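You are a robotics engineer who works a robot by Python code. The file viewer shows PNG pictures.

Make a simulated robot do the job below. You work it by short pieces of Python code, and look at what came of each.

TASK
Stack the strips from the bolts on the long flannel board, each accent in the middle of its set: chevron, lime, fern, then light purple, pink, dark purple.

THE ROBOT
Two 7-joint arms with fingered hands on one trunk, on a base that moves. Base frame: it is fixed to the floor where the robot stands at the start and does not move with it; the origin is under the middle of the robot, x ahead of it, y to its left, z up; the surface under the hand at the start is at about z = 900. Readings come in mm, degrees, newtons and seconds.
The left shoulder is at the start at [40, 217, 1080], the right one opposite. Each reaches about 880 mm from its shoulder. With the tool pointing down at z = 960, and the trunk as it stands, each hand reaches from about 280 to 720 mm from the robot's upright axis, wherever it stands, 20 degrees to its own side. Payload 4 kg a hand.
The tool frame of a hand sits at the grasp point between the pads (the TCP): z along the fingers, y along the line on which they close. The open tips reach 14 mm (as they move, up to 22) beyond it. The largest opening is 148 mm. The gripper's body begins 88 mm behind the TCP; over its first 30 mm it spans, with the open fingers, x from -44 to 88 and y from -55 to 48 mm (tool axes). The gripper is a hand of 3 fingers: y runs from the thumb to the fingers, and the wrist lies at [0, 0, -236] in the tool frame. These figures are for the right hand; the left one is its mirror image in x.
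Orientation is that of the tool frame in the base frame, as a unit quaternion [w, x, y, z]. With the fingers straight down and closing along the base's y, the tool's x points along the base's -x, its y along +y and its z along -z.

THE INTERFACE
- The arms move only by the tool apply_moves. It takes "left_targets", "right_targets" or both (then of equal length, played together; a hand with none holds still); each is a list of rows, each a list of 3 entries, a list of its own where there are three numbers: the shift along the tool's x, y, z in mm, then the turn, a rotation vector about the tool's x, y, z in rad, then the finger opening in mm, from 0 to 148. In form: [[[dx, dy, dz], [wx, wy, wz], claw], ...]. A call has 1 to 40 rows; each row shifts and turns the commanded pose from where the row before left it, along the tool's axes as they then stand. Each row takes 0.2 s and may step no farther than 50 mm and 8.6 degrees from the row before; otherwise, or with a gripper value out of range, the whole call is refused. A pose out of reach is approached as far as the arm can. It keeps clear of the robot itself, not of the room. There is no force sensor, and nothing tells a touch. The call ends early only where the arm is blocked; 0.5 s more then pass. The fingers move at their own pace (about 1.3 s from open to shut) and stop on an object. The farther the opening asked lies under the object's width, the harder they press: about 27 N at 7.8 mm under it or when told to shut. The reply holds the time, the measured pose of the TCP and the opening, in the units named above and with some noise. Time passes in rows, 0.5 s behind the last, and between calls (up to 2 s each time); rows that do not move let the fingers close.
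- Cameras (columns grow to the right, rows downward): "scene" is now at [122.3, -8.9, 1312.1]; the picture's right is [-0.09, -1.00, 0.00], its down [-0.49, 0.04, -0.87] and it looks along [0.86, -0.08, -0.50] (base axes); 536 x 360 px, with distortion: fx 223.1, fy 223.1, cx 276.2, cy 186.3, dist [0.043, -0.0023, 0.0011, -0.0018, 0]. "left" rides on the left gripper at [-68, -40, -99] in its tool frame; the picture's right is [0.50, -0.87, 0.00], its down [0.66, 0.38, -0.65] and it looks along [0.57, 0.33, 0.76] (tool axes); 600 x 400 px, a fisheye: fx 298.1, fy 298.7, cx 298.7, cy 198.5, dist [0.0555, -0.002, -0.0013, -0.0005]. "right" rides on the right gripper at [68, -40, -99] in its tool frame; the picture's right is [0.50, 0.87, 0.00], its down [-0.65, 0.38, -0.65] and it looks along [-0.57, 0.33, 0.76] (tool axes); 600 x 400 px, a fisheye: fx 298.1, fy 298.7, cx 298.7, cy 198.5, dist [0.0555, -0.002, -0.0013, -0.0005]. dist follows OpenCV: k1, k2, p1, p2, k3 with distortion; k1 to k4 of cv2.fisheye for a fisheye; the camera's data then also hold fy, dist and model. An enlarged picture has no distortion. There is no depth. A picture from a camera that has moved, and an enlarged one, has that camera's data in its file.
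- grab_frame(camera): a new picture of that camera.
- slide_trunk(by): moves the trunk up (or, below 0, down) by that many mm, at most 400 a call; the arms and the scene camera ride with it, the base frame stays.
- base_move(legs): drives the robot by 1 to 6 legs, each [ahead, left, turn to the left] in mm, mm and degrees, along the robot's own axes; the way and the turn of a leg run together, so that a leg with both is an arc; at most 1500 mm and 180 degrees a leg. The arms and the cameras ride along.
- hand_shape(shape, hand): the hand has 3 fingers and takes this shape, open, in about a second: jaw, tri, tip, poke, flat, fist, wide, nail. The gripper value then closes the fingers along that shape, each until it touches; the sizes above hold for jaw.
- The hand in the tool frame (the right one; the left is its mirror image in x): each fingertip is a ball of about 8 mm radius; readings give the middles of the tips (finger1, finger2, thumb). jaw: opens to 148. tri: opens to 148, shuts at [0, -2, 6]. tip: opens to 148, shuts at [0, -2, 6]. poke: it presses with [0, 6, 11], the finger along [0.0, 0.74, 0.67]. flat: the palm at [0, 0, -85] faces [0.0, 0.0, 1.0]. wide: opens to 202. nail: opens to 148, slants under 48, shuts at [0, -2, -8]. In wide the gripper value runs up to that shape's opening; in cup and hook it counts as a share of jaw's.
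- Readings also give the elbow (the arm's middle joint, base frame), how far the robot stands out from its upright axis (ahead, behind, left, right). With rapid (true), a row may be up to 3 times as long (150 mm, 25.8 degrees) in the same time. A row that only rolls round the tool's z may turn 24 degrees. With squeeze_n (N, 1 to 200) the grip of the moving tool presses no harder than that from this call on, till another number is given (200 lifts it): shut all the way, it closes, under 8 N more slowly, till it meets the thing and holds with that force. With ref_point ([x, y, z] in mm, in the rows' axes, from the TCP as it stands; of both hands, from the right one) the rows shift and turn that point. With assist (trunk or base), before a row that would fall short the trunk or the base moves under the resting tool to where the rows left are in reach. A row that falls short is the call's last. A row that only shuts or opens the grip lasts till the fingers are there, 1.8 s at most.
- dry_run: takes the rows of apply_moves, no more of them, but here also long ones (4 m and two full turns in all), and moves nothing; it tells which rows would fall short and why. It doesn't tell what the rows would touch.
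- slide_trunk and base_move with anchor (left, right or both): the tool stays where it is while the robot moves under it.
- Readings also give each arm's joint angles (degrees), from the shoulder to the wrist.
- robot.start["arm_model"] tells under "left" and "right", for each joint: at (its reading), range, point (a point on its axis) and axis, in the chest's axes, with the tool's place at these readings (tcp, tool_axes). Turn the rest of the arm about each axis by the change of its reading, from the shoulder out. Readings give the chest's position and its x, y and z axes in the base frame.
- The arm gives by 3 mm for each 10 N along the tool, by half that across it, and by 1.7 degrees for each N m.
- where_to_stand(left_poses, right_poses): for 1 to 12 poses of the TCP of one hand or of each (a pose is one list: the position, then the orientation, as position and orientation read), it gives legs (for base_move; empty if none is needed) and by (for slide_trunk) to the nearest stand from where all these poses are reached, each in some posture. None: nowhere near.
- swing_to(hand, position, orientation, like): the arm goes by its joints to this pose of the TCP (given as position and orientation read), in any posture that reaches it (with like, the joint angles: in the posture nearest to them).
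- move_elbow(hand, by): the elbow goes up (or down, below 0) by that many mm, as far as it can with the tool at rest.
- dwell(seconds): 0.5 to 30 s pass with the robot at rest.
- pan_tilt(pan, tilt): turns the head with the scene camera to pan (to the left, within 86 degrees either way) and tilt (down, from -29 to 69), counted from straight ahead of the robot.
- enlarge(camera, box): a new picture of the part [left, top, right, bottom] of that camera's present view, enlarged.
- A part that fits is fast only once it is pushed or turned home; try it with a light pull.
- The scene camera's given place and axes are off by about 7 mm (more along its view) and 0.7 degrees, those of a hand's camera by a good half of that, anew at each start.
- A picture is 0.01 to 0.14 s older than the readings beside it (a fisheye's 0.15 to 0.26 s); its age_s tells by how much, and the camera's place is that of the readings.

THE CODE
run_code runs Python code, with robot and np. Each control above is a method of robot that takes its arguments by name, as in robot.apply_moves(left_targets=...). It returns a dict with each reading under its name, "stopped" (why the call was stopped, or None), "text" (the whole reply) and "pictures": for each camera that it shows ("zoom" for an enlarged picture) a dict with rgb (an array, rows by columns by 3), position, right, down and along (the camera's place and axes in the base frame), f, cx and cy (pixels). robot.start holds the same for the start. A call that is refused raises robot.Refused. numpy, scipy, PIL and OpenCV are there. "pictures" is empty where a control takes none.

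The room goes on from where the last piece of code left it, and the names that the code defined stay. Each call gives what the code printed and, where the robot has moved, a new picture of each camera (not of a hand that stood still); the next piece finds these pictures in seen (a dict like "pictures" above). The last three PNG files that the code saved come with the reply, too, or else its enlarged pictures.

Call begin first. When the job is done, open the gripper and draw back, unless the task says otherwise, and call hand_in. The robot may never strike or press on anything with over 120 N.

Request:
begin()

```text
The code runs in /workdir/runs/start0.
time_s: 0.0
left_position: [431.8, 139.0, 1260.5]
left_orientation: [0.0, 0.0, 1.0, 0.0]
left_opening: 147.8
left_shape: jaw
left_fingertips: [[-70.4, 41.1, 6.2], [71.0, 41.1, 5.9], [-0.6, -81.7, 6.0]]
left_joint angles: [147.6, 18.7, -112.0, 66.3, -98.2, 145.3, -101.5]
left_elbow: [239.6, 309.6, 1373.9]
right_position: [419.2, -174.0, 1287.6]
right_orientation: [-0.001, 0.001, 1.0, 0.0]
right_opening: 147.6
right_shape: jaw
right_fingertips: [[71.0, 41.0, 5.9], [-70.9, 40.7, 5.7], [0.2, -81.9, 5.8]]
right_joint angles: [151.6, 19.9, -116.3, 62.5, -104.9, 155.4, 64.4]
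right_elbow: [218.2, -315.7, 1382.2]
trunk travel left (down, up): [-250.0, 256.0]
robot x, y, heading: [-1.5, 0.7, 0.0]
stands out: [525.0, 276.0, 387.0, 396.0]
chest position: [4.1, 0.7, 1080.5]
chest axes: [[1.0, 0.0, -0.0038], [0.0, 1.0, 0.0001], [0.0038, -0.0001, 1.0]]
head pan, tilt: [-5.1, 29.6]
at 0 s; pictures: scene, right, left
```

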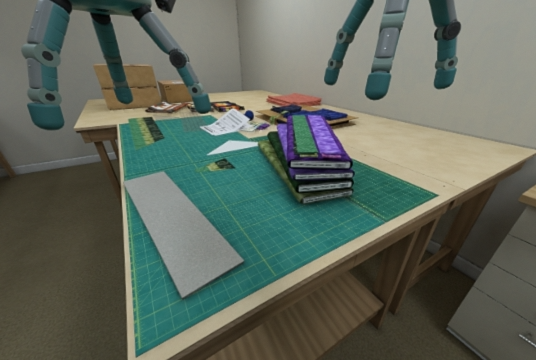

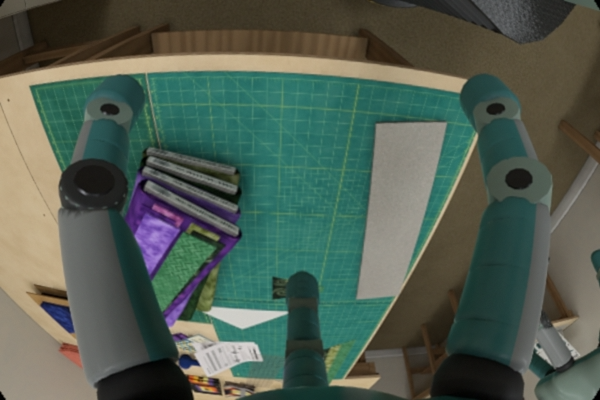

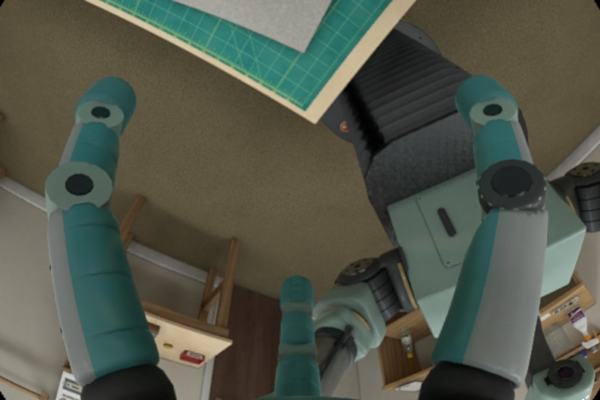

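```python
r=robot.enlarge(camera="scene", box=[240,90,380,210])
r=robot.enlarge(camera="scene", box=[110,100,280,310])
r=robot.enlarge(camera="right", box=[110,130,290,340])
print(robot.start.keys())
for k,v in robot.start['pictures'].items():
    print(k,{a:b for a,b in v.items() if a!='rgb'})
print(robot.start['arm_model'])
```

```text
dict_keys(['stopped', 'text', 'time_s', 'left_position', 'left_orientation', 'left_opening', 'left_shape', 'left_fingertips', 'left_joint angles', 'left_elbow', 'right_position', 'right_orientation', 'right_opening', 'right_shape', 'right_fingertips', 'right_joint angles', 'right_elbow', 'trunk travel left (down, up)', 'robot x, y, heading', 'stands out', 'chest position', 'chest axes', 'head pan, tilt', 'pictures', 'arm_model'])
scene {'position': array([ 122.3,   -8.9, 1312.1]), 'right': array([-8.96e-02, -9.96e-01,  2.00e-04]), 'down': array([-0.4946,  0.0443, -0.868 ]), 'along': array([ 0.8645, -0.0779, -0.4966]), 'f': 223.1, 'cx': 276.2, 'cy': 186.3, 'fy': 223.1, 'dist': array([ 0.043 , -0.0023,  0.0011, -0.0018,  0.    ]), 'model': 'radial', 'age_s': 0.04}
right {'position': array([ 349.7, -212.2, 1387.8]), 'right': array([-4.994e-01,  8.663e-01,  3.000e-04]), 'down': array([0.6562, 0.3781, 0.6531]), 'along': array([ 0.5657,  0.3264, -0.7573]), 'f': 298.1, 'cx': 298.7, 'cy': 198.5, 'fy': 298.7, 'dist': array([ 0.0555, -0.002 , -0.0013, -0.0005]), 'model': 'fisheye', 'age_s': 0.18}
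left {'position': array([ 498.1,   99.4, 1358.6]), 'right': array([-0.4998, -0.8662,  0.    ]), 'down': array([-0.6542,  0.3775,  0.6553]), 'along': array([-0.5676,  0.3275, -0.7554]), 'f': 298.1, 'cx': 298.7, 'cy': 198.5, 'fy': 298.7, 'dist': array([ 0.0555, -0.002 , -0.0013, -0.0005]), 'model': 'fisheye', 'age_s': 0.198}
{'left': {'at': [147.63, 18.73, -112.0, 66.29, -98.17, 145.32, -101.5], 'range': [[-66.0, 170.0], [-23.0, 147.0], [-147.0, 147.0], [2.0, 144.0], [-164.0, 164.0], [-164.0, 164.0], [-172.0, 172.0]], 'point': [[35.9, 146.5, 0.9], [35.9, 216.7, 0.9], [91.1, 251.9, 88.8], [234.2, 307.6, 295.4], [299.1, 267.1, 349.7], [419.6, 139.7, 419.8], [420.0, 139.6, 364.8]], 'axis': [[0.0, -1.0, 0.0001], [-0.8467, 0.0001, 0.5321], [-0.5039, -0.3213, -0.8018], [0.721, 0.3547, -0.5953], [-0.6381, 0.6747, -0.3709], [-0.1764, 0.8486, 0.4987], [-0.0066, 0.0003, 1.0]], 'slides': [False, False, False, False, False, False, False], 'tcp': [421.2, 139.6, 184.1], 'tool_axes': [[-1.0, -0.0006, -0.0066], [-0.0006, 1.0, -0.0003], [0.0066, -0.0003, -1.0]]}, 'right': {'at': [151.63, 19.93, -116.33, 62.49, -104.91, 155.41, 64.38], 'range': [[-66.0, 170.0], [-23.0, 147.0], [-147.0, 147.0], [2.0, 144.0], [-164.0, 164.0], [-164.0, 164.0], [-172.0, 172.0]], 'point': [[35.9, -146.3, 1.0], [35.9, -216.4, 1.0], [84.5, -253.8, 91.8], [214.0, -315.5, 305.5], [278.8, -283.9, 365.6], [407.2, -172.5, 447.9], [407.5, -172.5, 392.9]], 'axis': [[0.0, -1.0, 0.0001], [0.8817, -0.0001, -0.4718], [0.4436, -0.3407, 0.8289], [-0.7189, 0.417, 0.5561], [0.6796, 0.5899, 0.4361], [0.3777, 0.7807, -0.4978], [0.0066, -0.0001, -1.0]], 'slides': [False, False, False, False, False, False, False], 'tcp': [408.7, -172.5, 212.3], 'tool_axes': [[-1.0, 0.0, -0.0066], [0.0, 1.0, -0.0002], [0.0066, -0.0001, -1.0]]}}
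at 0 s; pictures: 002_zoom.png, 003_zoom.png, 004_zoom.png
```

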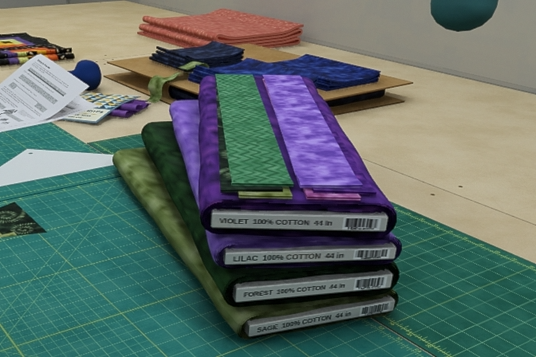

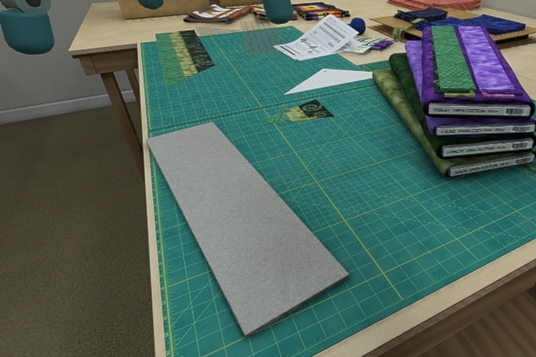

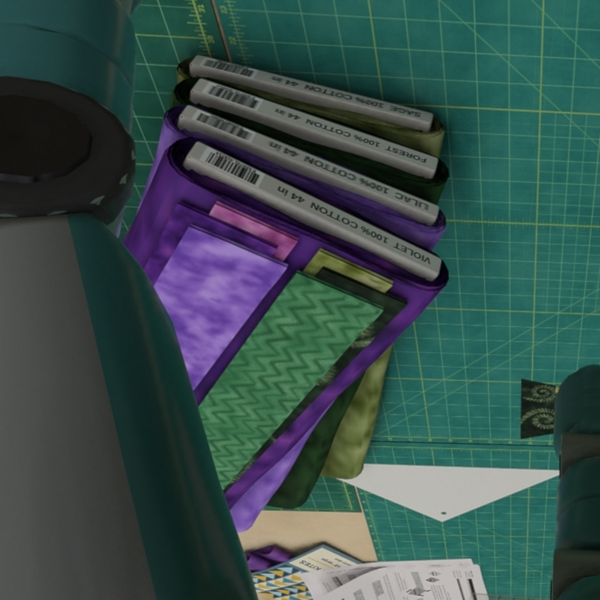

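```python
r=robot.enlarge(camera="scene", box=[285,135,355,180])
r=robot.enlarge(camera="scene", box=[275,105,355,165])
r=robot.enlarge(camera="right", box=[140,190,240,290])
```

```text
at 0 s; pictures: 005_zoom.png, 006_zoom.png, 007_zoom.png
```

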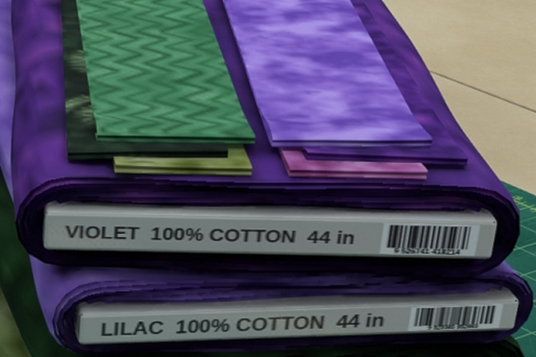

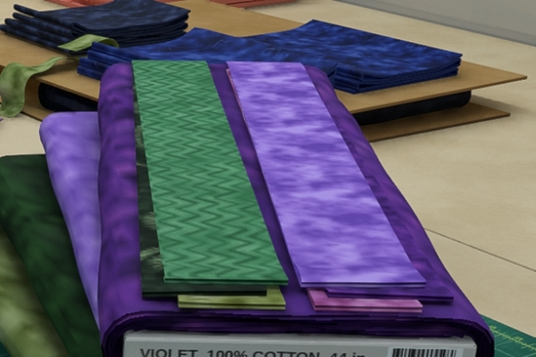

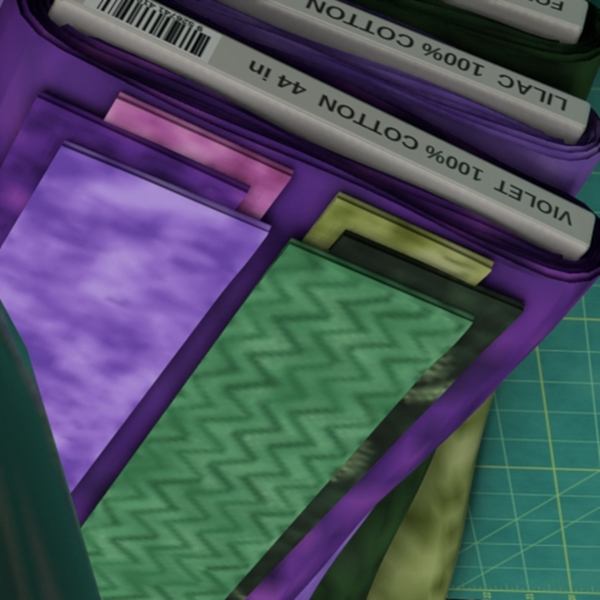

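```python
import cv2, numpy as np
from PIL import Image
from scipy.spatial.transform import Rotation as Rot
np.set_printoptions(precision=1, suppress=True, linewidth=160)
def ray(p,u,v):
    f=p['f']; fy=p.get('fy',f); K=np.array([[f,0,p['cx']],[0,fy,p['cy']],[0,0,1.]])
    m=p.get('model'); d=p.get('dist')
    pt=np.array([[[u,v]]],float)
    if m=='fisheye' and d is not None:
        x,y=cv2.fisheye.undistortPoints(pt,K,np.array(d,float))[0,0]
    elif d is not None and np.any(np.array(d)!=0):
        x,y=cv2.undistortPoints(pt,K,np.array(d,float))[0,0]
    else:
        x,y=(u-p['cx'])/f,(v-p['cy'])/fy
    r=x*np.array(p['right'])+y*np.array(p['down'])+np.array(p['along'])
    return np.array(p['position'],float), r/np.linalg.norm(r)
def onz(p,u,v,z):
    o,r=ray(p,u,v); return o+r*(z-o[2])/r[2]
def tri(*obs):
    A=np.zeros((3,3)); b=np.zeros(3); rs=[]
    for p,u,v in obs:
        o,r=ray(p,u,v); M=np.eye(3)-np.outer(r,r); A+=M; b+=M@o; rs.append((o,M))
    X=np.linalg.solve(A,b)
    return X,[round(float(np.linalg.norm(M@(X-o))),1) for o,M in rs]
def proj(p,X):
    X=np.atleast_2d(np.array(X,float))-np.array(p['position'])
    C=np.stack([X@np.array(p['right']),X@np.array(p['down']),X@np.array(p['along'])],1)
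    f=p['f']; fy=p.get('fy',f); m=p.get('model'); d=p.get('dist')
    if m=='fisheye' and d is not None:
        rr=np.hypot(C[:,0],C[:,1])+1e-9; th=np.arctan2(rr,C[:,2]); td=th*(1+d[0]*th**2+d[1]*th**4+d[2]*th**6+d[3]*th**8)
        return np.stack([p['cx']+f*td*C[:,0]/rr,p['cy']+fy*td*C[:,1]/rr],1)
    x=C[:,0]/C[:,2]; y=C[:,1]/C[:,2]
    if d is not None and len(d)==5:
        r2=x*x+y*y; k=1+d[0]*r2+d[1]*r2**2+d[4]*r2**3
        x,y=x*k+2*d[2]*x*y+d[3]*(r2+2*x*x), y*k+d[2]*(r2+2*y*y)+2*d[3]*x*y
    return np.stack([p['cx']+f*x,p['cy']+fy*y],1)
def zoom(cam,box):
    return robot.enlarge(camera=cam,box=[int(b) for b in box])['pictures']['zoom']
zs=zoom('scene',[285,135,355,180]); zs2=zoom('scene',[275,105,355,165]); zr=zoom('right',[140,190,240,290])
print({k:v for k,v in zs.items() if k!='rgb'}, zs['rgb'].shape)
for n,a,b in [('chev near left',(97,136),(473,318)),('chev near right',(254,139),(291,241)),('lp near left',(272,141),(269,229)),('lp near right',(430,142),(64,145)),('lime L',(114,168),(492,263)),('lime R',(251,171),(339,196)),('pink L',(288,172),(292,173)),('pink R',(427,173),(119,95)),('fern L',(69,155),(522,305)),('dp R',(467,161),(38,96))]:
    print(n,tri((zs,*a),(zr,*b)))
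S=robot.start['pictures']
for n,a,b in [('board nearL',(182,297),(447,122)),('board nearR',(244,261),(375,124)),('board farR',(163,171),(357,298))]:
    print(n,tri((S['scene'],*a),(S['right'],*b)))
print(onz(S['scene'],124,181,905))
```

```text
{'position': array([ 122.3,   -8.9, 1312.1]), 'right': array([-0.1, -1. ,  0. ]), 'down': array([-0.5,  0. , -0.9]), 'along': array([ 0.9, -0.1, -0.5]), 'f': 1714.2, 'cx': -67.7, 'cy': 399.6, 'age_s': 0.04} (357, 536, 3)
chev near left (array([ 769.3, -136.2, 1057.9]), [2.8, 2.8])
chev near right (array([ 763. , -199.8, 1056.9]), [2.9, 2.9])
lp near left (array([ 762.2, -207.3, 1056. ]), [3.1, 3.1])
lp near right (array([ 755.8, -271.2, 1056. ]), [3.1, 3.1])
lime L (array([ 744.8, -139.2, 1053.7]), [3.0, 3.0])
lime R (array([ 738.4, -192.4, 1053.5]), [2.6, 2.6])
pink L (array([ 737.2, -207.6, 1052.6]), [3.2, 3.2])
pink R (array([ 728.9, -261.1, 1053.8]), [3.3, 3.3])
fern L (array([ 759.2, -123.3, 1054.1]), [2.8, 2.8])
dp R (array([ 742.2, -282.2, 1052.9]), [3.1, 3.1])
board nearL (array([406.5, 142. , 912.8]), [3.8, 3.8])
board nearR (array([488.8,  29.8, 905.3]), [3.1, 3.1])
board farR (array([981.4, 369.3, 908.7]), [5.2, 5.2])
[922.6 491.9 905. ]
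at 0 s; pictures: 008_zoom.png, 009_zoom.png, 010_zoom.png
```

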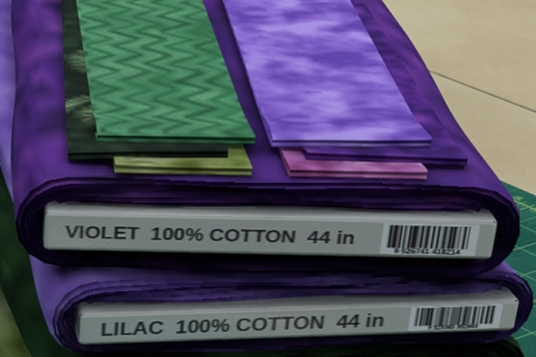

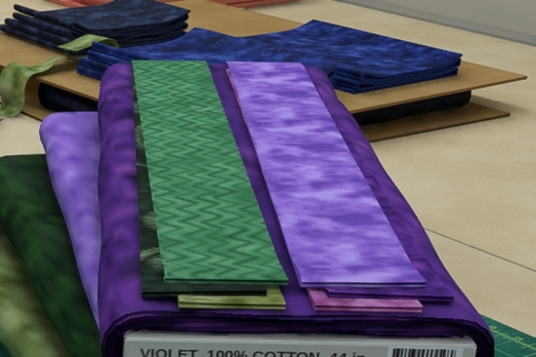

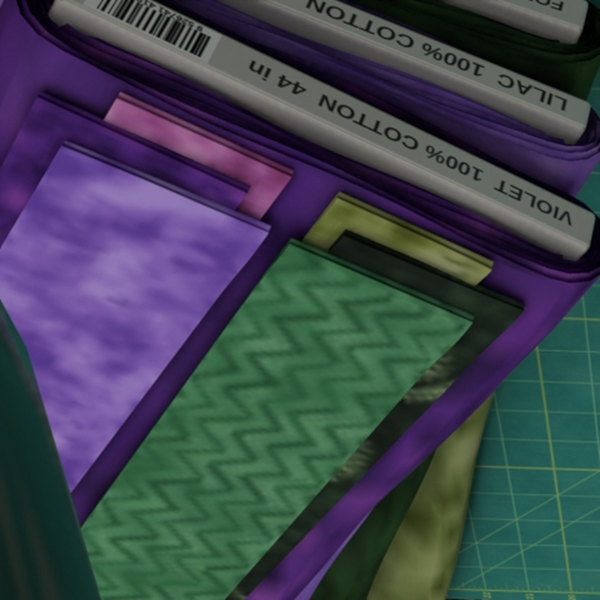

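```python
def ortho(p,z,x0,x1,y0,y1,s=1.0,grid=100):
    # image: up = +x, left = +y
    xs=np.arange(x1,x0,-s); ys=np.arange(y1,y0,-s)
    X,Y=np.meshgrid(xs,ys,indexing='ij')
    P=np.stack([X.ravel(),Y.ravel(),np.full(X.size,z)],1)
    uv=proj(p,P); 
    behind=((P-p['position'])@np.array(p['along']))<1
    if p.get('model')!='fisheye': uv[behind]=-10
    uv=uv.reshape(X.shape+(2,)).astype(np.float32)
    im=cv2.remap(np.ascontiguousarray(p['rgb']),uv[...,0],uv[...,1],cv2.INTER_CUBIC)
    if grid:
        for gx in np.arange(np.ceil(x0/grid)*grid,x1,grid):
            r=int(round((x1-gx)/s)); cv2.line(im,(0,r),(12,r),(255,255,0),1); cv2.putText(im,str(int(gx)),(14,r+4),0,0.4,(255,255,0),1)
            for gy in np.arange(np.ceil(y0/grid)*grid,y1,grid):
                c=int(round((y1-gy)/s)); cv2.drawMarker(im,(c,r),(255,0,0),cv2.MARKER_CROSS,5,1)
        for gy in np.arange(np.ceil(y0/grid)*grid,y1,grid):
            c=int(round((y1-gy)/s)); cv2.putText(im,str(int(gy)),(c-12,12),0,0.4,(255,255,0),1)
    return im
def save(im,n): Image.fromarray(im).save(n)
save(ortho(S['scene'],900,100,1900,-1100,900,2.0,200),'a.png')
save(ortho(S['right'],900,0,1500,-800,700,2.0,200),'b.png')
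for n,a in [('chev farL',(133,61)),('chev farR',(207,61)),('lp farL',(228,62)),('lp farR',(302,63)),('chev nL',(163,278)),('chev nR',(287,280))]:
    print(n,onz(zs2,*a,1057))
```

```text
chev farL [1291.4 -197.9 1057. ]
chev farR [1285.7 -261.4 1057. ]
lp farL [1280.3 -278.6 1057. ]
lp farR [1270.9 -341.  1057. ]
chev nL [ 778.7 -135.  1057. ]
chev nR [ 770.1 -199.4 1057. ]
at 0 s; pictures: a.png, b.png
```

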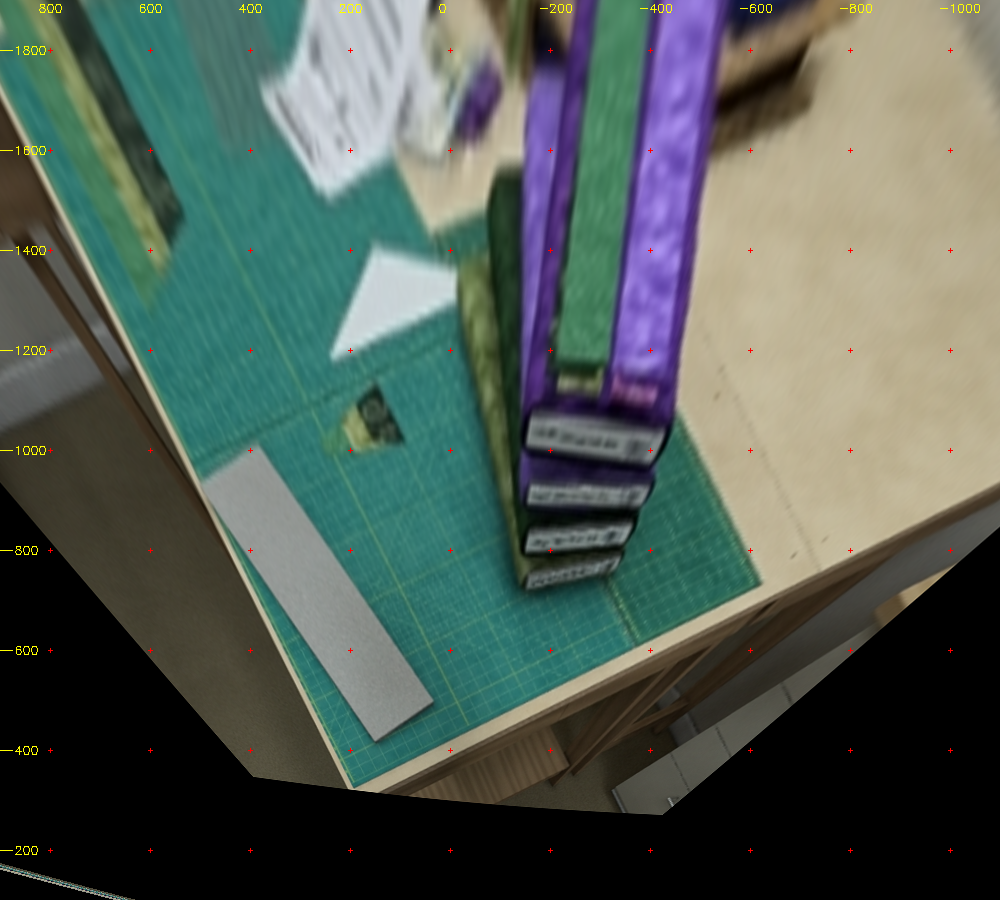

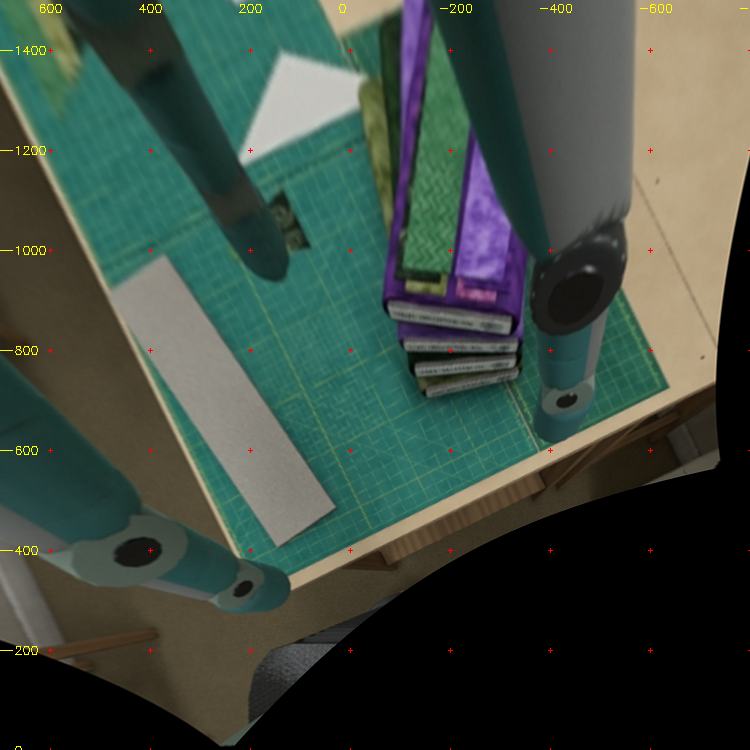

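```python
import time
r=robot.pan_tilt(pan=0,tilt=69); p1=robot.grab_frame(camera='scene')['pictures']['scene']
r=robot.pan_tilt(pan=70,tilt=45); p2=robot.grab_frame(camera='scene')['pictures']['scene']
r=robot.pan_tilt(pan=-70,tilt=45); p3=robot.grab_frame(camera='scene')['pictures']['scene']
save(np.vstack([np.hstack([p2['rgb'],p3['rgb']]),np.hstack([p1['rgb'],p1['rgb']*0])]),'a.png')
r=robot.pan_tilt(pan=-5,tilt=30)
print(r['text'])
```

```text
time_s: 7.7
left_position: [432.0, 138.8, 1260.5]
left_orientation: [0.0, 0.0, 1.0, 0.0]
left_opening: 147.8
left_shape: jaw
left_fingertips: [[-70.4, 41.1, 6.2], [71.0, 41.1, 5.9], [-0.6, -81.7, 6.0]]
left_joint angles: [147.6, 18.7, -112.1, 66.2, -98.2, 145.4, -101.6]
left_elbow: [239.6, 307.8, 1376.3]
right_position: [419.4, -174.1, 1287.6]
right_orientation: [-0.001, 0.001, 1.0, 0.0]
right_opening: 147.6
right_shape: jaw
right_fingertips: [[71.0, 41.0, 5.9], [-70.9, 40.7, 5.7], [0.2, -81.9, 5.8]]
right_joint angles: [151.6, 19.9, -116.5, 62.4, -104.9, 155.5, 64.2]
right_elbow: [219.8, -318.6, 1383.8]
trunk travel left (down, up): [-250.0, 256.0]
robot x, y, heading: [-1.5, 0.7, 0.0]
stands out: [526.0, 276.0, 386.0, 396.0]
chest position: [4.1, 0.7, 1080.5]
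chest axes: [[1.0, 0.0, -0.0038], [0.0, 1.0, 0.0001], [0.0038, -0.0001, 1.0]]
head pan, tilt: [-4.9, 30.1]
at 8 s; pictures: scene, a.png
```

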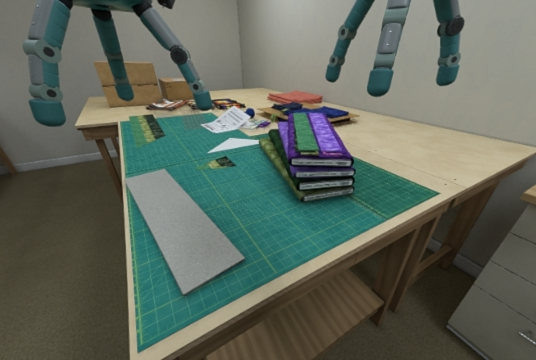

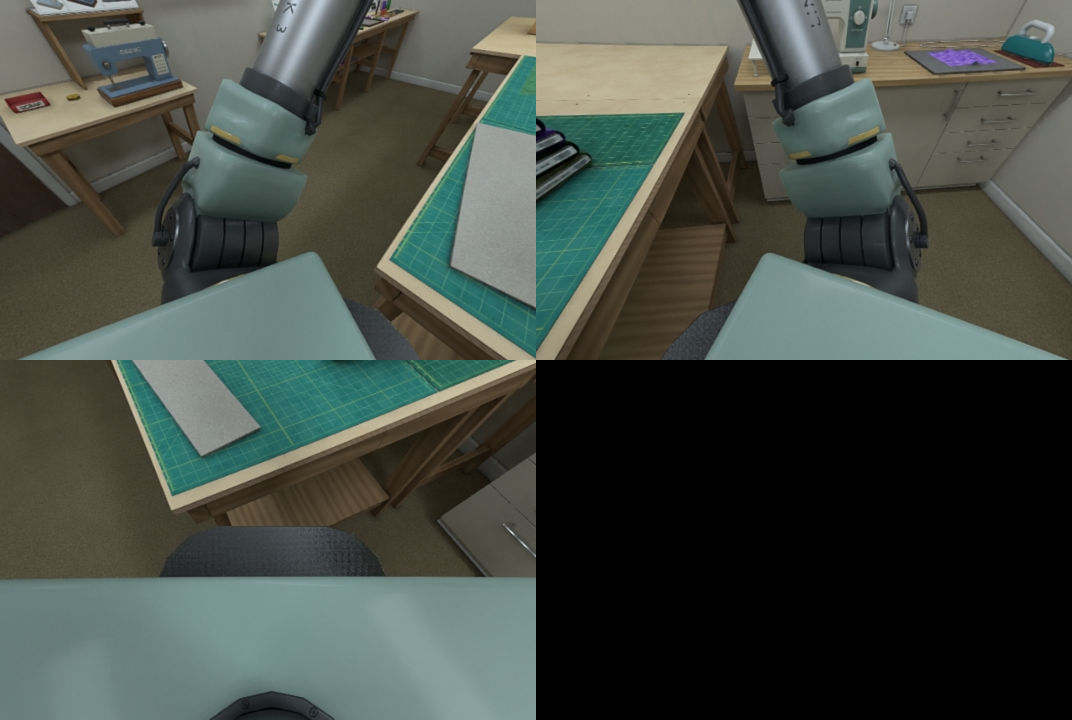

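```python
z1=zoom('left',[300,0,560,260])
z2=zoom('right',[350,0,600,120])
for z in (0,200,300,500,700,800,900): print(z, onz(p1,272,167,z), onz(p1,215,168,z), onz(p1,162,215,z), onz(S['left'],330,122,z), onz(S['right'],500,42,z))
```

```text
0 [698.4  25.5   0. ] [691.5 379.    0. ] [395.5 647.6   0. ] [-161.5  298.4    0. ] [  4.1 739.5   0. ]
200 [600.6  21.4 200. ] [594.8 318.6 200. ] [345.9 544.5 200. ] [-64.4 269.1 200. ] [ 53.9 602.3 200. ]
300 [551.6  19.3 300. ] [546.4 288.5 300. ] [321.1 492.9 300. ] [-15.9 254.5 300. ] [ 78.8 533.7 300. ]
500 [453.8  15.2 500. ] [449.7 228.1 500. ] [271.5 389.8 500. ] [ 81.2 225.2 500. ] [128.6 396.6 500. ]
700 [356.   11.2 700. ] [353.  167.8 700. ] [221.9 286.7 700. ] [178.3 195.9 700. ] [178.4 259.4 700. ]
800 [307.1   9.1 800. ] [304.6 137.6 800. ] [197.1 235.2 800. ] [226.9 181.2 800. ] [203.3 190.9 800. ]
900 [258.2   7.1 900. ] [256.2 107.4 900. ] [172.3 183.6 900. ] [275.4 166.6 900. ] [228.2 122.3 900. ]
at 8 s; pictures: 019_zoom.png, 020_zoom.png
```

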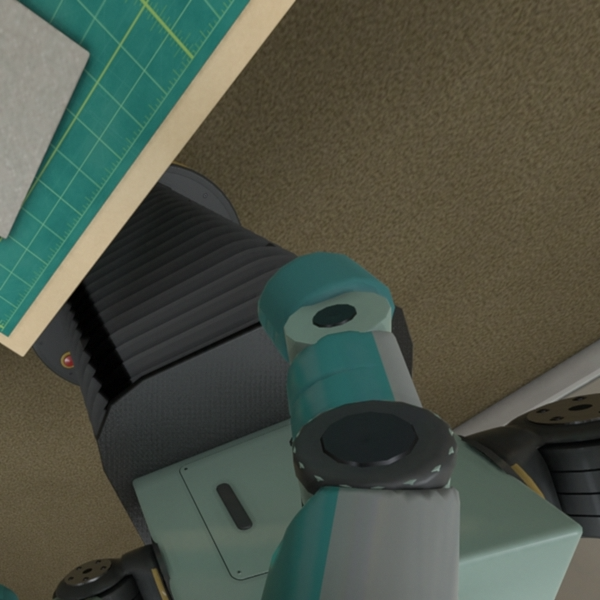

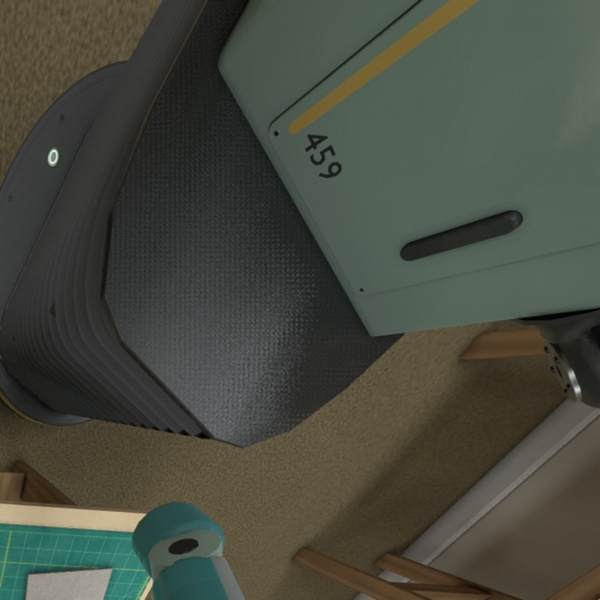

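```python
ST={'r':r}
def q2R(q): return Rot.from_quat([q[1],q[2],q[3],q[0]])
def R2q(R): x,y,z,w=R.as_quat(); return [float(w),float(x),float(y),float(z)]
CMD={}; OP={'left':148.,'right':148.}
def upd(r): 
    ST['r']=r
    if r.get('stopped'): print('STOPPED:',r['stopped'])
    return r
def meas(h): r=ST['r']; return np.array(r[h+'_position'],float), q2R(r[h+'_orientation'])
def sync(h=None):
    for k in ([h] if h else ['left','right']): CMD[k]=meas(k)
def show(h=None):
    r=ST['r']
    for k in ([h] if h else ['left','right']):
        p,R=meas(k); M=R.as_matrix()
        print(k,p,'z',np.round(M[:,2],3).tolist(),'y',np.round(M[:,1],3).tolist(),'op',r[k+'_opening'],'err',p-CMD[k][0],'J',r[k+'_joint angles'],'elb',r[k+'_elbow'])
    print('base',r['robot x, y, heading'],'chest',r['chest position'],'t',r['time_s'])
def base(legs,**k):
    r=upd(robot.base_move(legs=[[float(a) for a in l] for l in legs],**k)); sync(); return r
def base_to(x,y,h,**k):
    # straight shift then turn
    x0,y0,h0=ST['r']['robot x, y, heading']; a=np.radians(h0); dx,dy=x-x0,y-y0
    legs=[]
    if np.hypot(dx,dy)>2: legs.append([dx*np.cos(a)+dy*np.sin(a),-dx*np.sin(a)+dy*np.cos(a),0])
    dh=(h-h0+180)%360-180
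    if abs(dh)>0.3: legs.append([0,0,dh])
    return base(legs,**k)
def mkrows(h,wps,step=25.,dstep=6.):
    # wps: list of (pos,R,opening)
    p,R=CMD[h]; op=OP[h]; rows=[]
    for w in wps:
        P=np.array(w[0],float) if w[0] is not None else p; Q=w[1] if w[1] is not None else R; O=w[2] if len(w)>2 and w[2] is not None else op
        rv=(R.inv()*Q).as_rotvec(); n=max(1,int(np.ceil(np.linalg.norm(P-p)/step-1e-6)),int(np.ceil(np.degrees(np.linalg.norm(rv))/dstep-1e-6)))
        if len(w)>3: n=w[3]
        dp=(P-p)/n; o0=op
        for i in range(n):
            rows.append([[float(v) for v in R.inv().apply(dp)],[float(v) for v in rv/n],float(o0+(O-o0)*(i+1)/n)])
            R=R*Rot.from_rotvec(rv/n); p=p+dp
        op=O
    return rows,(p,R),op
def go(h,wps,step=25.,dstep=6.,**k):
    rows,end,op=mkrows(h,wps,step,dstep)
    for i in range(0,len(rows),40):
        r=upd(robot.apply_moves(**{h+'_targets':rows[i:i+40]},**k))
        if r['stopped']:
            sync(h); OP[h]=rows[min(i+39,len(rows)-1)][2]; print(r['text'][:600]); return r
    CMD[h]=end; OP[h]=op
    return r
def dry(h,wps,step=25.,dstep=6.):
    rows,_,_=mkrows(h,wps,step,dstep)
    return robot.dry_run(**{h+'_targets':rows[:40]})['text']
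def Rzy(z,y):
    z=np.array(z,float); z/=np.linalg.norm(z); y=np.array(y,float); y-=z*(y@z); y/=np.linalg.norm(y)
    return Rot.from_matrix(np.stack([np.cross(y,z),y,z],1))
def dirv(deg): a=np.radians(deg); return np.array([np.cos(a),np.sin(a),0.])
UP=np.array([0,0,1.])
def grab(c): return robot.grab_frame(camera=c)['pictures'][c]
sync()
r=base_to(165,-230,25); show()
r=upd(robot.pan_tilt(pan=-15,tilt=35))
```

```text
left [ 499.8   73.2 1259.4] z [-0.002, -0.002, -1.0] y [-0.418, 0.908, -0.002] op 147.8 err [0. 0. 0.] J [147.6, 18.7, -112.1, 66.2, -98.2, 145.4, -101.6] elb [254.7, 146.5, 1374.7]
right [ 618.6 -215.5 1288.2] z [-0.002, -0.002, -1.0] y [-0.416, 0.909, -0.002] op 147.6 err [0. 0. 0.] J [151.7, 19.8, -116.5, 62.3, -104.9, 155.5, 64.1] elb [494.9, -427.6, 1386.7]
base [165.5, -235.4, 24.5] chest [169.3, -231.4, 1078.9] t 11.1
at 12 s; pictures: scene, right, left
```

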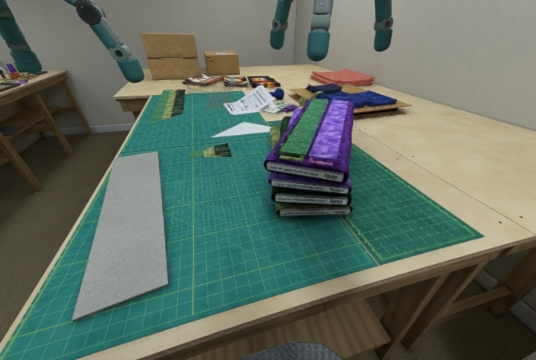

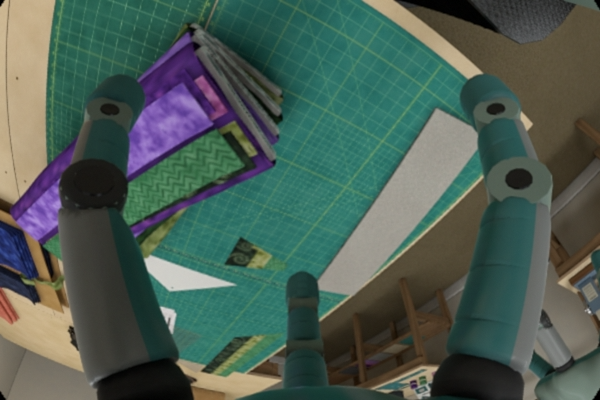

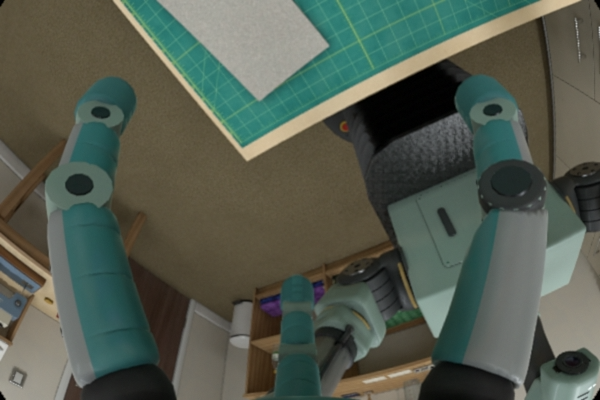

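```python
r=upd(robot.slide_trunk(by=150)); sync(); show()
Rd=Rzy([0,0,-1],dirv(-7))
print(dry('right',[([720,-200,1300],Rd),([740,-190,1170],Rd)],step=40,dstep=8))
```

```text
left [ 500.1   73.  1408.5] z [-0.002, -0.002, -1.0] y [-0.416, 0.909, -0.002] op 147.8 err [0. 0. 0.] J [147.7, 18.7, -112.1, 66.3, -98.1, 145.3, -101.5] elb [254.7, 143.8, 1523.7]
right [ 619.  -214.6 1436.5] z [-0.002, -0.002, -1.0] y [-0.416, 0.909, -0.002] op 147.6 err [0. 0. 0.] J [151.6, 19.9, -116.4, 62.3, -105.2, 155.8, 64.0] elb [494.0, -429.8, 1531.1]
base [165.5, -235.4, 24.5] chest [170.0, -230.2, 1227.5] t 14.7
right hand would fall short: row 15, 16, 17, 18, 19, 20 (row 15: joint 6, 7 at its end (1 is at the shoulder); short by 7.0 mm and 5.0 degrees; another posture of the arm reaches the last pose; with assist the robot looks for a place from which the rows are in reach)
right fingertips at the last pose, as now bent (base frame): [[787.0, -125.0, 1166.0], [770.0, -266.0, 1166.0], [656.0, -181.0, 1166.0]]
at 15 s; pictures: scene, right, left
```

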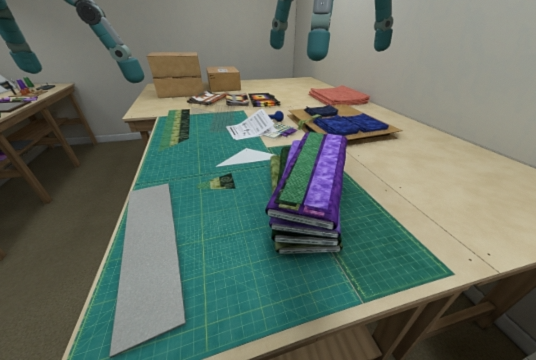

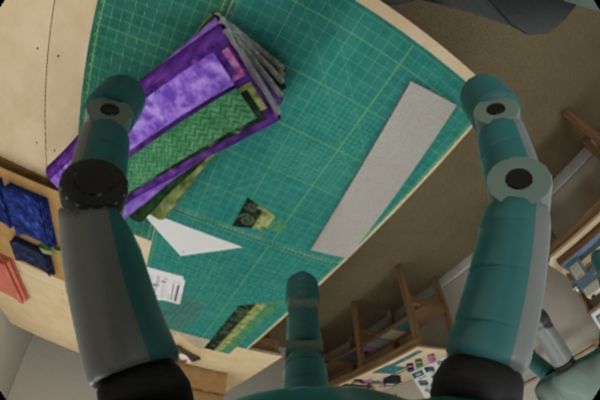

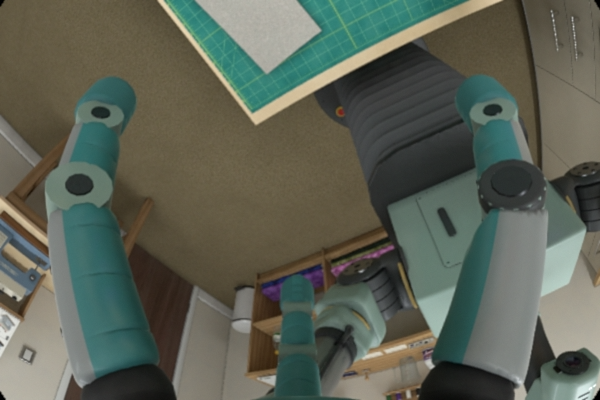

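```python
from scipy.optimize import least_squares
AM=robot.start['arm_model']
def fk_chest(h,q):
    m=AM[h]; R=np.eye(3); t=np.zeros(3); pts=[]
    for i in range(7):
        a=np.array(m['axis'][i]); a=a/np.linalg.norm(a); p=np.array(m['point'][i])
        pts.append(R@p+t)
        th=np.radians(q[i]-m['at'][i]); Kx=np.array([[0,-a[2],a[1]],[a[2],0,-a[0]],[-a[1],a[0],0]])
        Ri=np.eye(3)+np.sin(th)*Kx+(1-np.cos(th))*Kx@Kx; ti=p-Ri@p
        t=R@ti+t; R=R@Ri
    return R@np.array(m['tcp'])+t, R@np.array(m['tool_axes']).T, pts
def chest(stand=None):
    if stand is None:
        r=ST['r']; return np.array(r['chest position']), np.array(r['chest axes']).T
    x,y,hd,z=stand; Rz=Rot.from_euler('z',hd,degrees=True).as_matrix()
    return np.array([x,y,z])+Rz@np.array([6.,0,0]),Rz
def fk(h,q,stand=None):
    c,C=chest(stand); p,R,pts=fk_chest(h,q); return c+C@p,C@R,[c+C@x for x in pts]
def ik(h,P,Q,q0,stand=None,w=0.02):
    rg=np.array(AM[h]['range']); lo,hi=rg[:,0]+3,rg[:,1]-3; Qm=Q.as_matrix(); q0=np.clip(np.array(q0,float),lo+.1,hi-.1)
    c,C=chest(stand); Pc=C.T@(np.array(P)-c); Qc=C.T@Qm
    def f(q):
        p,R,_=fk_chest(h,q); E=Qc.T@R
        return np.r_[p-Pc,100*(E-np.eye(3)).ravel(),w*(q-q0)]
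    s=least_squares(f,q0,bounds=(lo,hi),max_nfev=60); e=np.linalg.norm(s.fun[:12])
    return s.x,e,float(np.min(np.minimum(s.x-rg[:,0],rg[:,1]-s.x)))
def iks(h,P,Q,stand=None,n=24,seed=0):
    rng=np.random.default_rng(seed); rg=np.array(AM[h]['range']); out=[]
    for i in range(n):
        q0=rg.mean(1)+(rng.random(7)-.5)*(rg[:,1]-rg[:,0])*.7
        q,e,m=ik(h,P,Q,q0,stand)
        if e<2: out.append((m,q))
    out.sort(key=lambda a:-a[0]); return out
for h in ('left','right'):
    p,R,pts=fk(h,ST['r'][h+'_joint angles']); print(p,meas(h)[0],np.round(R-meas(h)[1].as_matrix(),3).max())
t=time.time()
for nm,Q in [('y+',Rd),('y-',Rzy([0,0,-1],dirv(173)))]:
    print(nm)
    for m,q in iks('right',[790,-170,1065],Q)[:8]: print(round(m),q,fk('right',q)[2][3])
print(time.time()-t)
```

```text
[ 495.4   72.3 1410.1] [ 500.1   73.  1408.5] 0.004
[ 614.5 -216.9 1438.3] [ 619.  -214.6 1436.5] 0.003
y+
33 [ 106.8   28.1 -108.5   72.1 -104.6  102.5 -139.5] [ 648.5 -410.4 1316.1]
29 [  99.8   29.3  -94.6   72.1 -119.3  113.5 -143.1] [ 655.1 -414.1 1282.6]
29 [  99.8   29.3  -94.6   72.1 -119.4  113.6 -143.1] [ 655.1 -414.  1282.6]
29 [  99.3   29.4  -93.6   72.1 -120.4  114.3 -143.5] [ 655.4 -414.1 1280.3]
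27 [ 103.2   28.9 -101.3   72.1  137.1 -108.1  108.1] [ 652.3 -413.2 1298.9]
26 [ 112.5   25.7 -120.5   72.1  -92.    93.5 -138.2] [ 640.1 -401.7 1344.5]
25 [  94.8   29.3  -84.8   72.1 -130.3  121.9 -147.3] [ 657.8 -412.6 1259. ]
22 [  85.2   27.   -65.4   72.1  133.7 -141.6  128.9] [ 658.6 -400.3 1212.4]
y-
42 [  98.6   29.4  -92.3   72.  -121.9  115.5   35.9] [ 655.9 -413.9 1277. ]
32 [  94.2   29.3  -83.7   72.1 -131.7  123.    32.1] [ 658.1 -412.3 1256.2]
31 [  90.    28.6  -75.3   72.1  133.  -130.9  -57.8] [ 659.  -408.2 1236. ]
28 [  92.6   29.   -80.4   72.1 -135.6  126.    30.2] [ 658.6 -410.9 1248.4]
27 [  87.1   27.8  -69.5   72.1  133.1 -137.   -54.1] [ 659. -404. 1222.]
27 [  87.    27.7  -69.2   72.1  133.2 -137.4  -53.8] [ 659.  -403.8 1221.2]
18 [ 116.4   23.3 -129.4   72.1  -82.5   87.2   41.4] [ 632.3 -391.7 1364.4]
17 [ 116.5   23.2 -129.6   72.1  -82.3   87.1   41.4] [ 632.2 -391.5 1364.8]
3.802516222000122
at 15 s; pictures: none, as the robot has not moved
```

```python
Rm=Rzy([0,0,-1],dirv(173))
print(dry('right',[([720,-200,1300],Rm),([790,-190,1160],Rm)],step=40,dstep=8))
r=go('right',[([720,-200,1300],Rm),([790,-190,1160],Rm)],step=30,dstep=7); show('right')
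```

```text
every row is in reach
right fingertips at the last pose, as now bent (base frame): [[739.0, -256.0, 1156.0], [756.0, -115.0, 1156.0], [869.0, -200.0, 1156.0]]
right [ 788.5 -189.2 1160.3] z [-0.001, -0.001, -1.0] y [-0.993, 0.119, 0.001] op 147.6 err [-1.5  0.8  0.3] J [116.7, 28.7, -108.6, 69.5, -104.7, 114.7, 31.1] elb [629.6, -424.8, 1368.7]
base [165.5, -235.4, 24.5] chest [170.9, -230.2, 1227.2] t 19.1
at 19 s; pictures: scene, right
```

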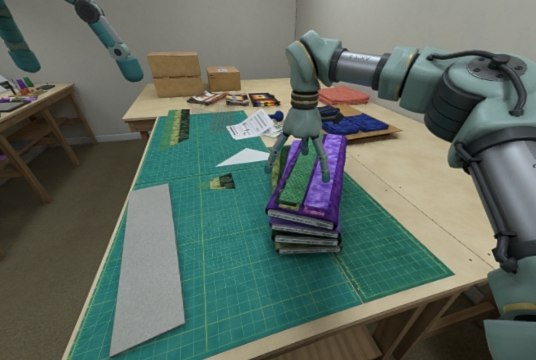

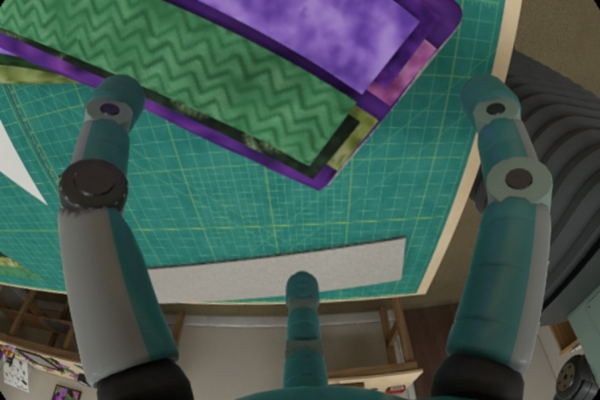

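```python
V=[]
def view(h,P,Q):
    go(h,[(P,Q)],step=30,dstep=7); robot.dwell(seconds=0.5); p=grab(h); p['tool']=meas(h); V.append(p); return p
a=view('right',[790,-190,1160],Rm)
za=zoom('right',[280,0,480,200])
b=view('right',[760,-260,1130],Rm)
zb=zoom('right',[180,20,400,240])
c=view('right',[690,-200,1130],Rzy([0,0,-1],dirv(113)))
zc=zoom('right',[120,20,360,260])
```

```text
at 25 s; pictures: scene, right, 033_zoom.png, 037_zoom.png, 041_zoom.png
```

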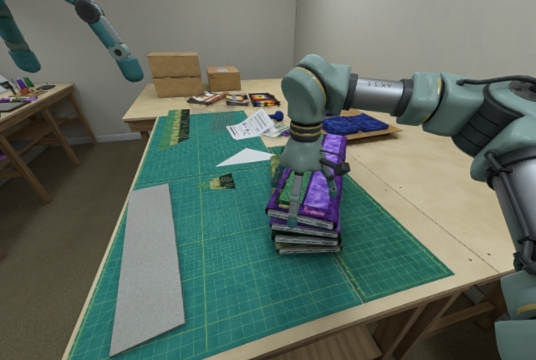

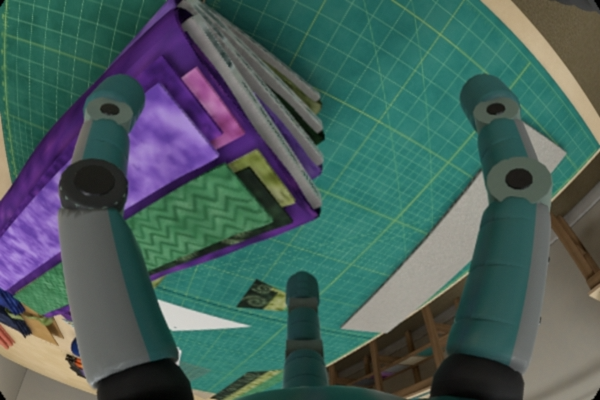

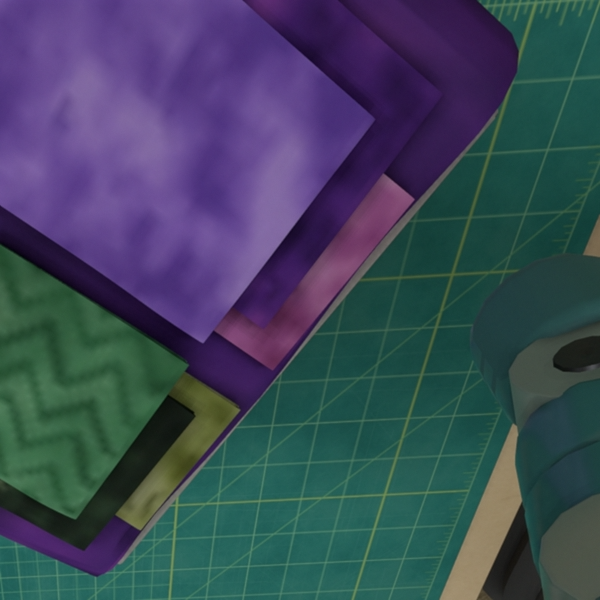

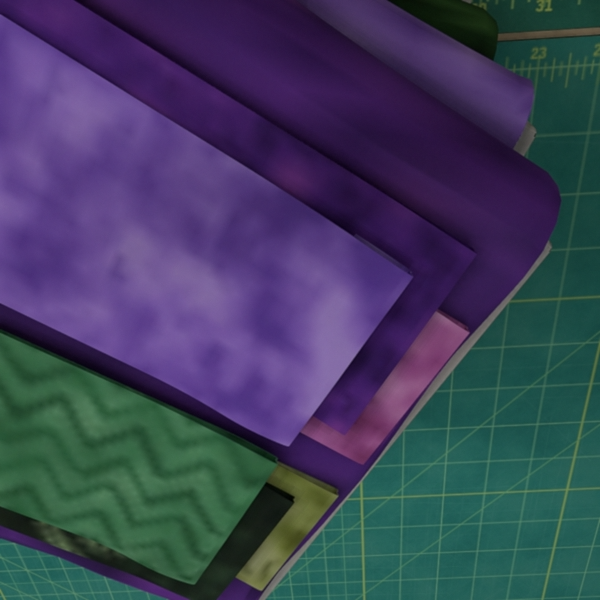

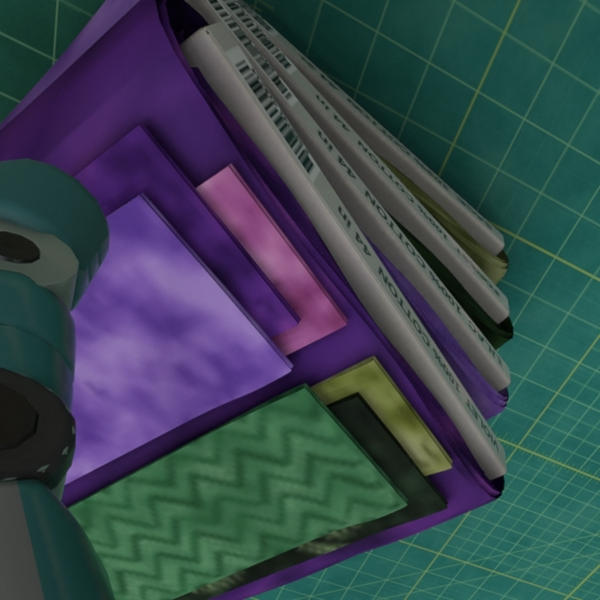

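```python
pts={'lpR':[(374,119),(410,276),(141,195)],'lpL':[(203,343),(289,446),(290,371)],'dpR':[(440,95),(474,254),(140,127)],'pinkR':[(414,200),(468,331),(231,165)],'pinkL':[(273,370),(363,464),(344,325)],
'chR':[(187,369),(276,461),(305,385)],'chL':[(76,519),(195,585),(404,507)],'feR':[(194,413),(293,501),(357,394)],'liR':[(239,410),(336,492),(373,357)],'feL':[(84,549),None,(444,510)],'liL':[(139,531),(259,591),(450,471)]}
for k,v in pts.items():
    print(k,tri(*[(z,*u) for z,u in zip((za,zb,zc),v) if u]), tri(*[(z,*u) for z,u in zip((za,zb),v) if u])[0] if v[1] else '')
print(onz(zb,357,237,1056))
```

```text
lpR (array([ 739.9, -272.6, 1062.7]), [0.2, 1.2, 1.4]) [ 739.  -272.9 1060.4]
lpL (array([ 748.9, -210.4, 1062.5]), [0.4, 1.3, 1.6]) [ 748.  -210.1 1059.9]
dpR (array([ 727.3, -282.8, 1059.7]), [0.1, 1.4, 1.4]) [ 725.7 -283.2 1056.3]
pinkR (array([ 716.7, -263.1, 1057.8]), [0.2, 1.2, 1.4]) [ 715.3 -263.3 1055.2]
pinkL (array([ 724.4, -211.1, 1059.9]), [0.3, 1.3, 1.5]) [ 723.1 -210.6 1057.1]
chR (array([ 749.6, -202.6, 1061.7]), [0.7, 1.4, 1.0]) [ 748.4 -201.2 1058. ]
chL (array([ 757.9, -141.7, 1065.1]), [0.7, 1.1, 1.6]) [ 757.4 -141.2 1063.2]
feR (array([ 739. , -189.5, 1060.6]), [0.9, 0.7, 1.3]) [ 739.  -190.1 1060.4]
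liR (array([ 726.2, -195.7, 1057.8]), [0.3, 1.0, 1.1]) [ 725.3 -195.3 1055.9]
feL (array([ 748.9, -128.4, 1062.2]), [1.3, 1.3]) 
liL (array([ 734.3, -143.3, 1061.2]), [0.7, 1.0, 1.7]) [ 733.9 -143.5 1060. ]
[ 754.8 -275.3 1056. ]
at 25 s; pictures: none, as the robot has not moved
```

```python
V=[]
def tilt(hd,ang,ydeg):
    # tool z tilted by ang from straight down toward heading hd
    R0=Rzy([0,0,-1],dirv(ydeg)); ax=np.cross([0,0,-1.],dirv(hd))
    return Rot.from_rotvec(ax*np.radians(ang))*R0
# move the left hand out of the way, to the left of the table
print(dry('left',[([380,260,1380],None)]))
go('left',[([380,260,1380],None)])
poses=[([600,-150,1150],tilt(0,0,113)),([580,-100,1030],tilt(0,0,113)),([620,-60,1030],tilt(0,0,160)),([660,-20,1050],tilt(0,0,205)),([680,30,1050],tilt(0,0,250)),([640,0,1000],tilt(270,20,215)),([600,-30,1100],tilt(200,20,170)),([580,-40,1000],tilt(300,20,140))]
print(dry('right',poses[:4],step=45,dstep=8))
for P,Q in poses:
    view('right',P,Q); show('right')
save(np.vstack([np.hstack([v['rgb'] for v in V[i:i+2]]) for i in range(0,8,2)]),'a.png')
```

```text
every row is in reach
left fingertips at the last pose, as now bent (base frame): [[424.0, 327.0, 1376.0], [295.0, 268.0, 1376.0], [411.0, 186.0, 1376.0]]
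every row is in reach
right fingertips at the last pose, as now bent (base frame): [[651.0, -102.0, 1046.0], [591.0, 27.0, 1046.0], [732.0, 14.0, 1046.0]]
right [ 596.4 -149.8 1152.1] z [0.001, -0.004, -1.0] y [-0.394, 0.919, -0.004] op 147.6 err [-3.6  0.2  2.1] J [112.4, 29.6, -89.4, 108.6, -106.8, 116.4, 132.5] elb [634.0, -426.7, 1355.9]
base [165.5, -235.5, 24.5] chest [169.2, -228.8, 1227.4] t 29.5
right [ 576.2  -99.9 1032.3] z [0.001, -0.004, -1.0] y [-0.394, 0.919, -0.004] op 147.6 err [-3.8  0.1  2.3] J [98.2, 22.4, -92.7, 110.8, -116.7, 106.5, 145.5] elb [655.5, -368.8, 1276.3]
base [165.5, -235.4, 24.5] chest [170.4, -229.7, 1227.7] t 31.6
right [ 616.4  -59.8 1031.3] z [0.003, -0.0, -1.0] y [-0.939, 0.344, -0.003] op 147.6 err [-3.6  0.2  1.3] J [101.6, 17.3, -98.8, 96.9, -110.9, 100.4, 91.8] elb [645.2, -338.4, 1297.7]
base [165.5, -235.4, 24.5] chest [170.3, -229.5, 1227.6] t 34.1
right [ 658.1  -20.4 1053.2] z [0.003, 0.005, -1.0] y [-0.905, -0.425, -0.005] op 147.6 err [-1.9 -0.4  3.2] J [105.2, 10.8, -103.1, 80.1, -104.2, 99.0, 35.7] elb [631.3, -302.9, 1319.5]
base [165.5, -235.4, 24.5] chest [170.5, -229.5, 1227.6] t 36.7
right [ 677.9   30.5 1052.9] z [-0.0, -0.002, -1.0] y [-0.344, -0.939, 0.002] op 147.6 err [-2.1  0.5  2.9] J [104.9, 0.7, -107.0, 61.1, -99.6, 99.8, -19.2] elb [604.0, -241.1, 1315.7]
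base [165.5, -235.4, 24.5] chest [169.5, -228.0, 1228.2] t 39.3
right [ 637.1    0.2 1001. ] z [0.004, -0.343, -0.939] y [-0.818, -0.541, 0.195] op 147.6 err [-2.9  0.2  1. ] J [102.6, -9.3, -117.7, 56.6, -102.4, 113.9, 11.0] elb [573.7, -188.0, 1292.1]
base [165.5, -235.4, 24.5] chest [169.3, -227.6, 1228.2] t 42.2
right [ 598.6  -29.1 1103. ] z [-0.318, -0.115, -0.941] y [-0.937, 0.192, 0.293] op 147.6 err [-1.4  0.9  3. ] J [107.6, 7.1, -102.4, 70.3, -91.3, 116.5, 56.6] elb [620.6, -280.4, 1336.1]
base [165.5, -235.5, 24.5] chest [169.4, -228.3, 1228.2] t 44.7
right [ 576.8  -39.1 1002.8] z [0.172, -0.294, -0.94] y [-0.737, 0.595, -0.32] op 147.6 err [-3.2  0.9  2.8] J [104.4, -1.2, -109.9, 90.1, -113.4, 109.4, 116.2] elb [600.9, -235.8, 1310.8]
base [165.5, -235.4, 24.5] chest [168.6, -227.7, 1229.9] t 47.2
at 48 s; pictures: scene, right, left, a.png
```

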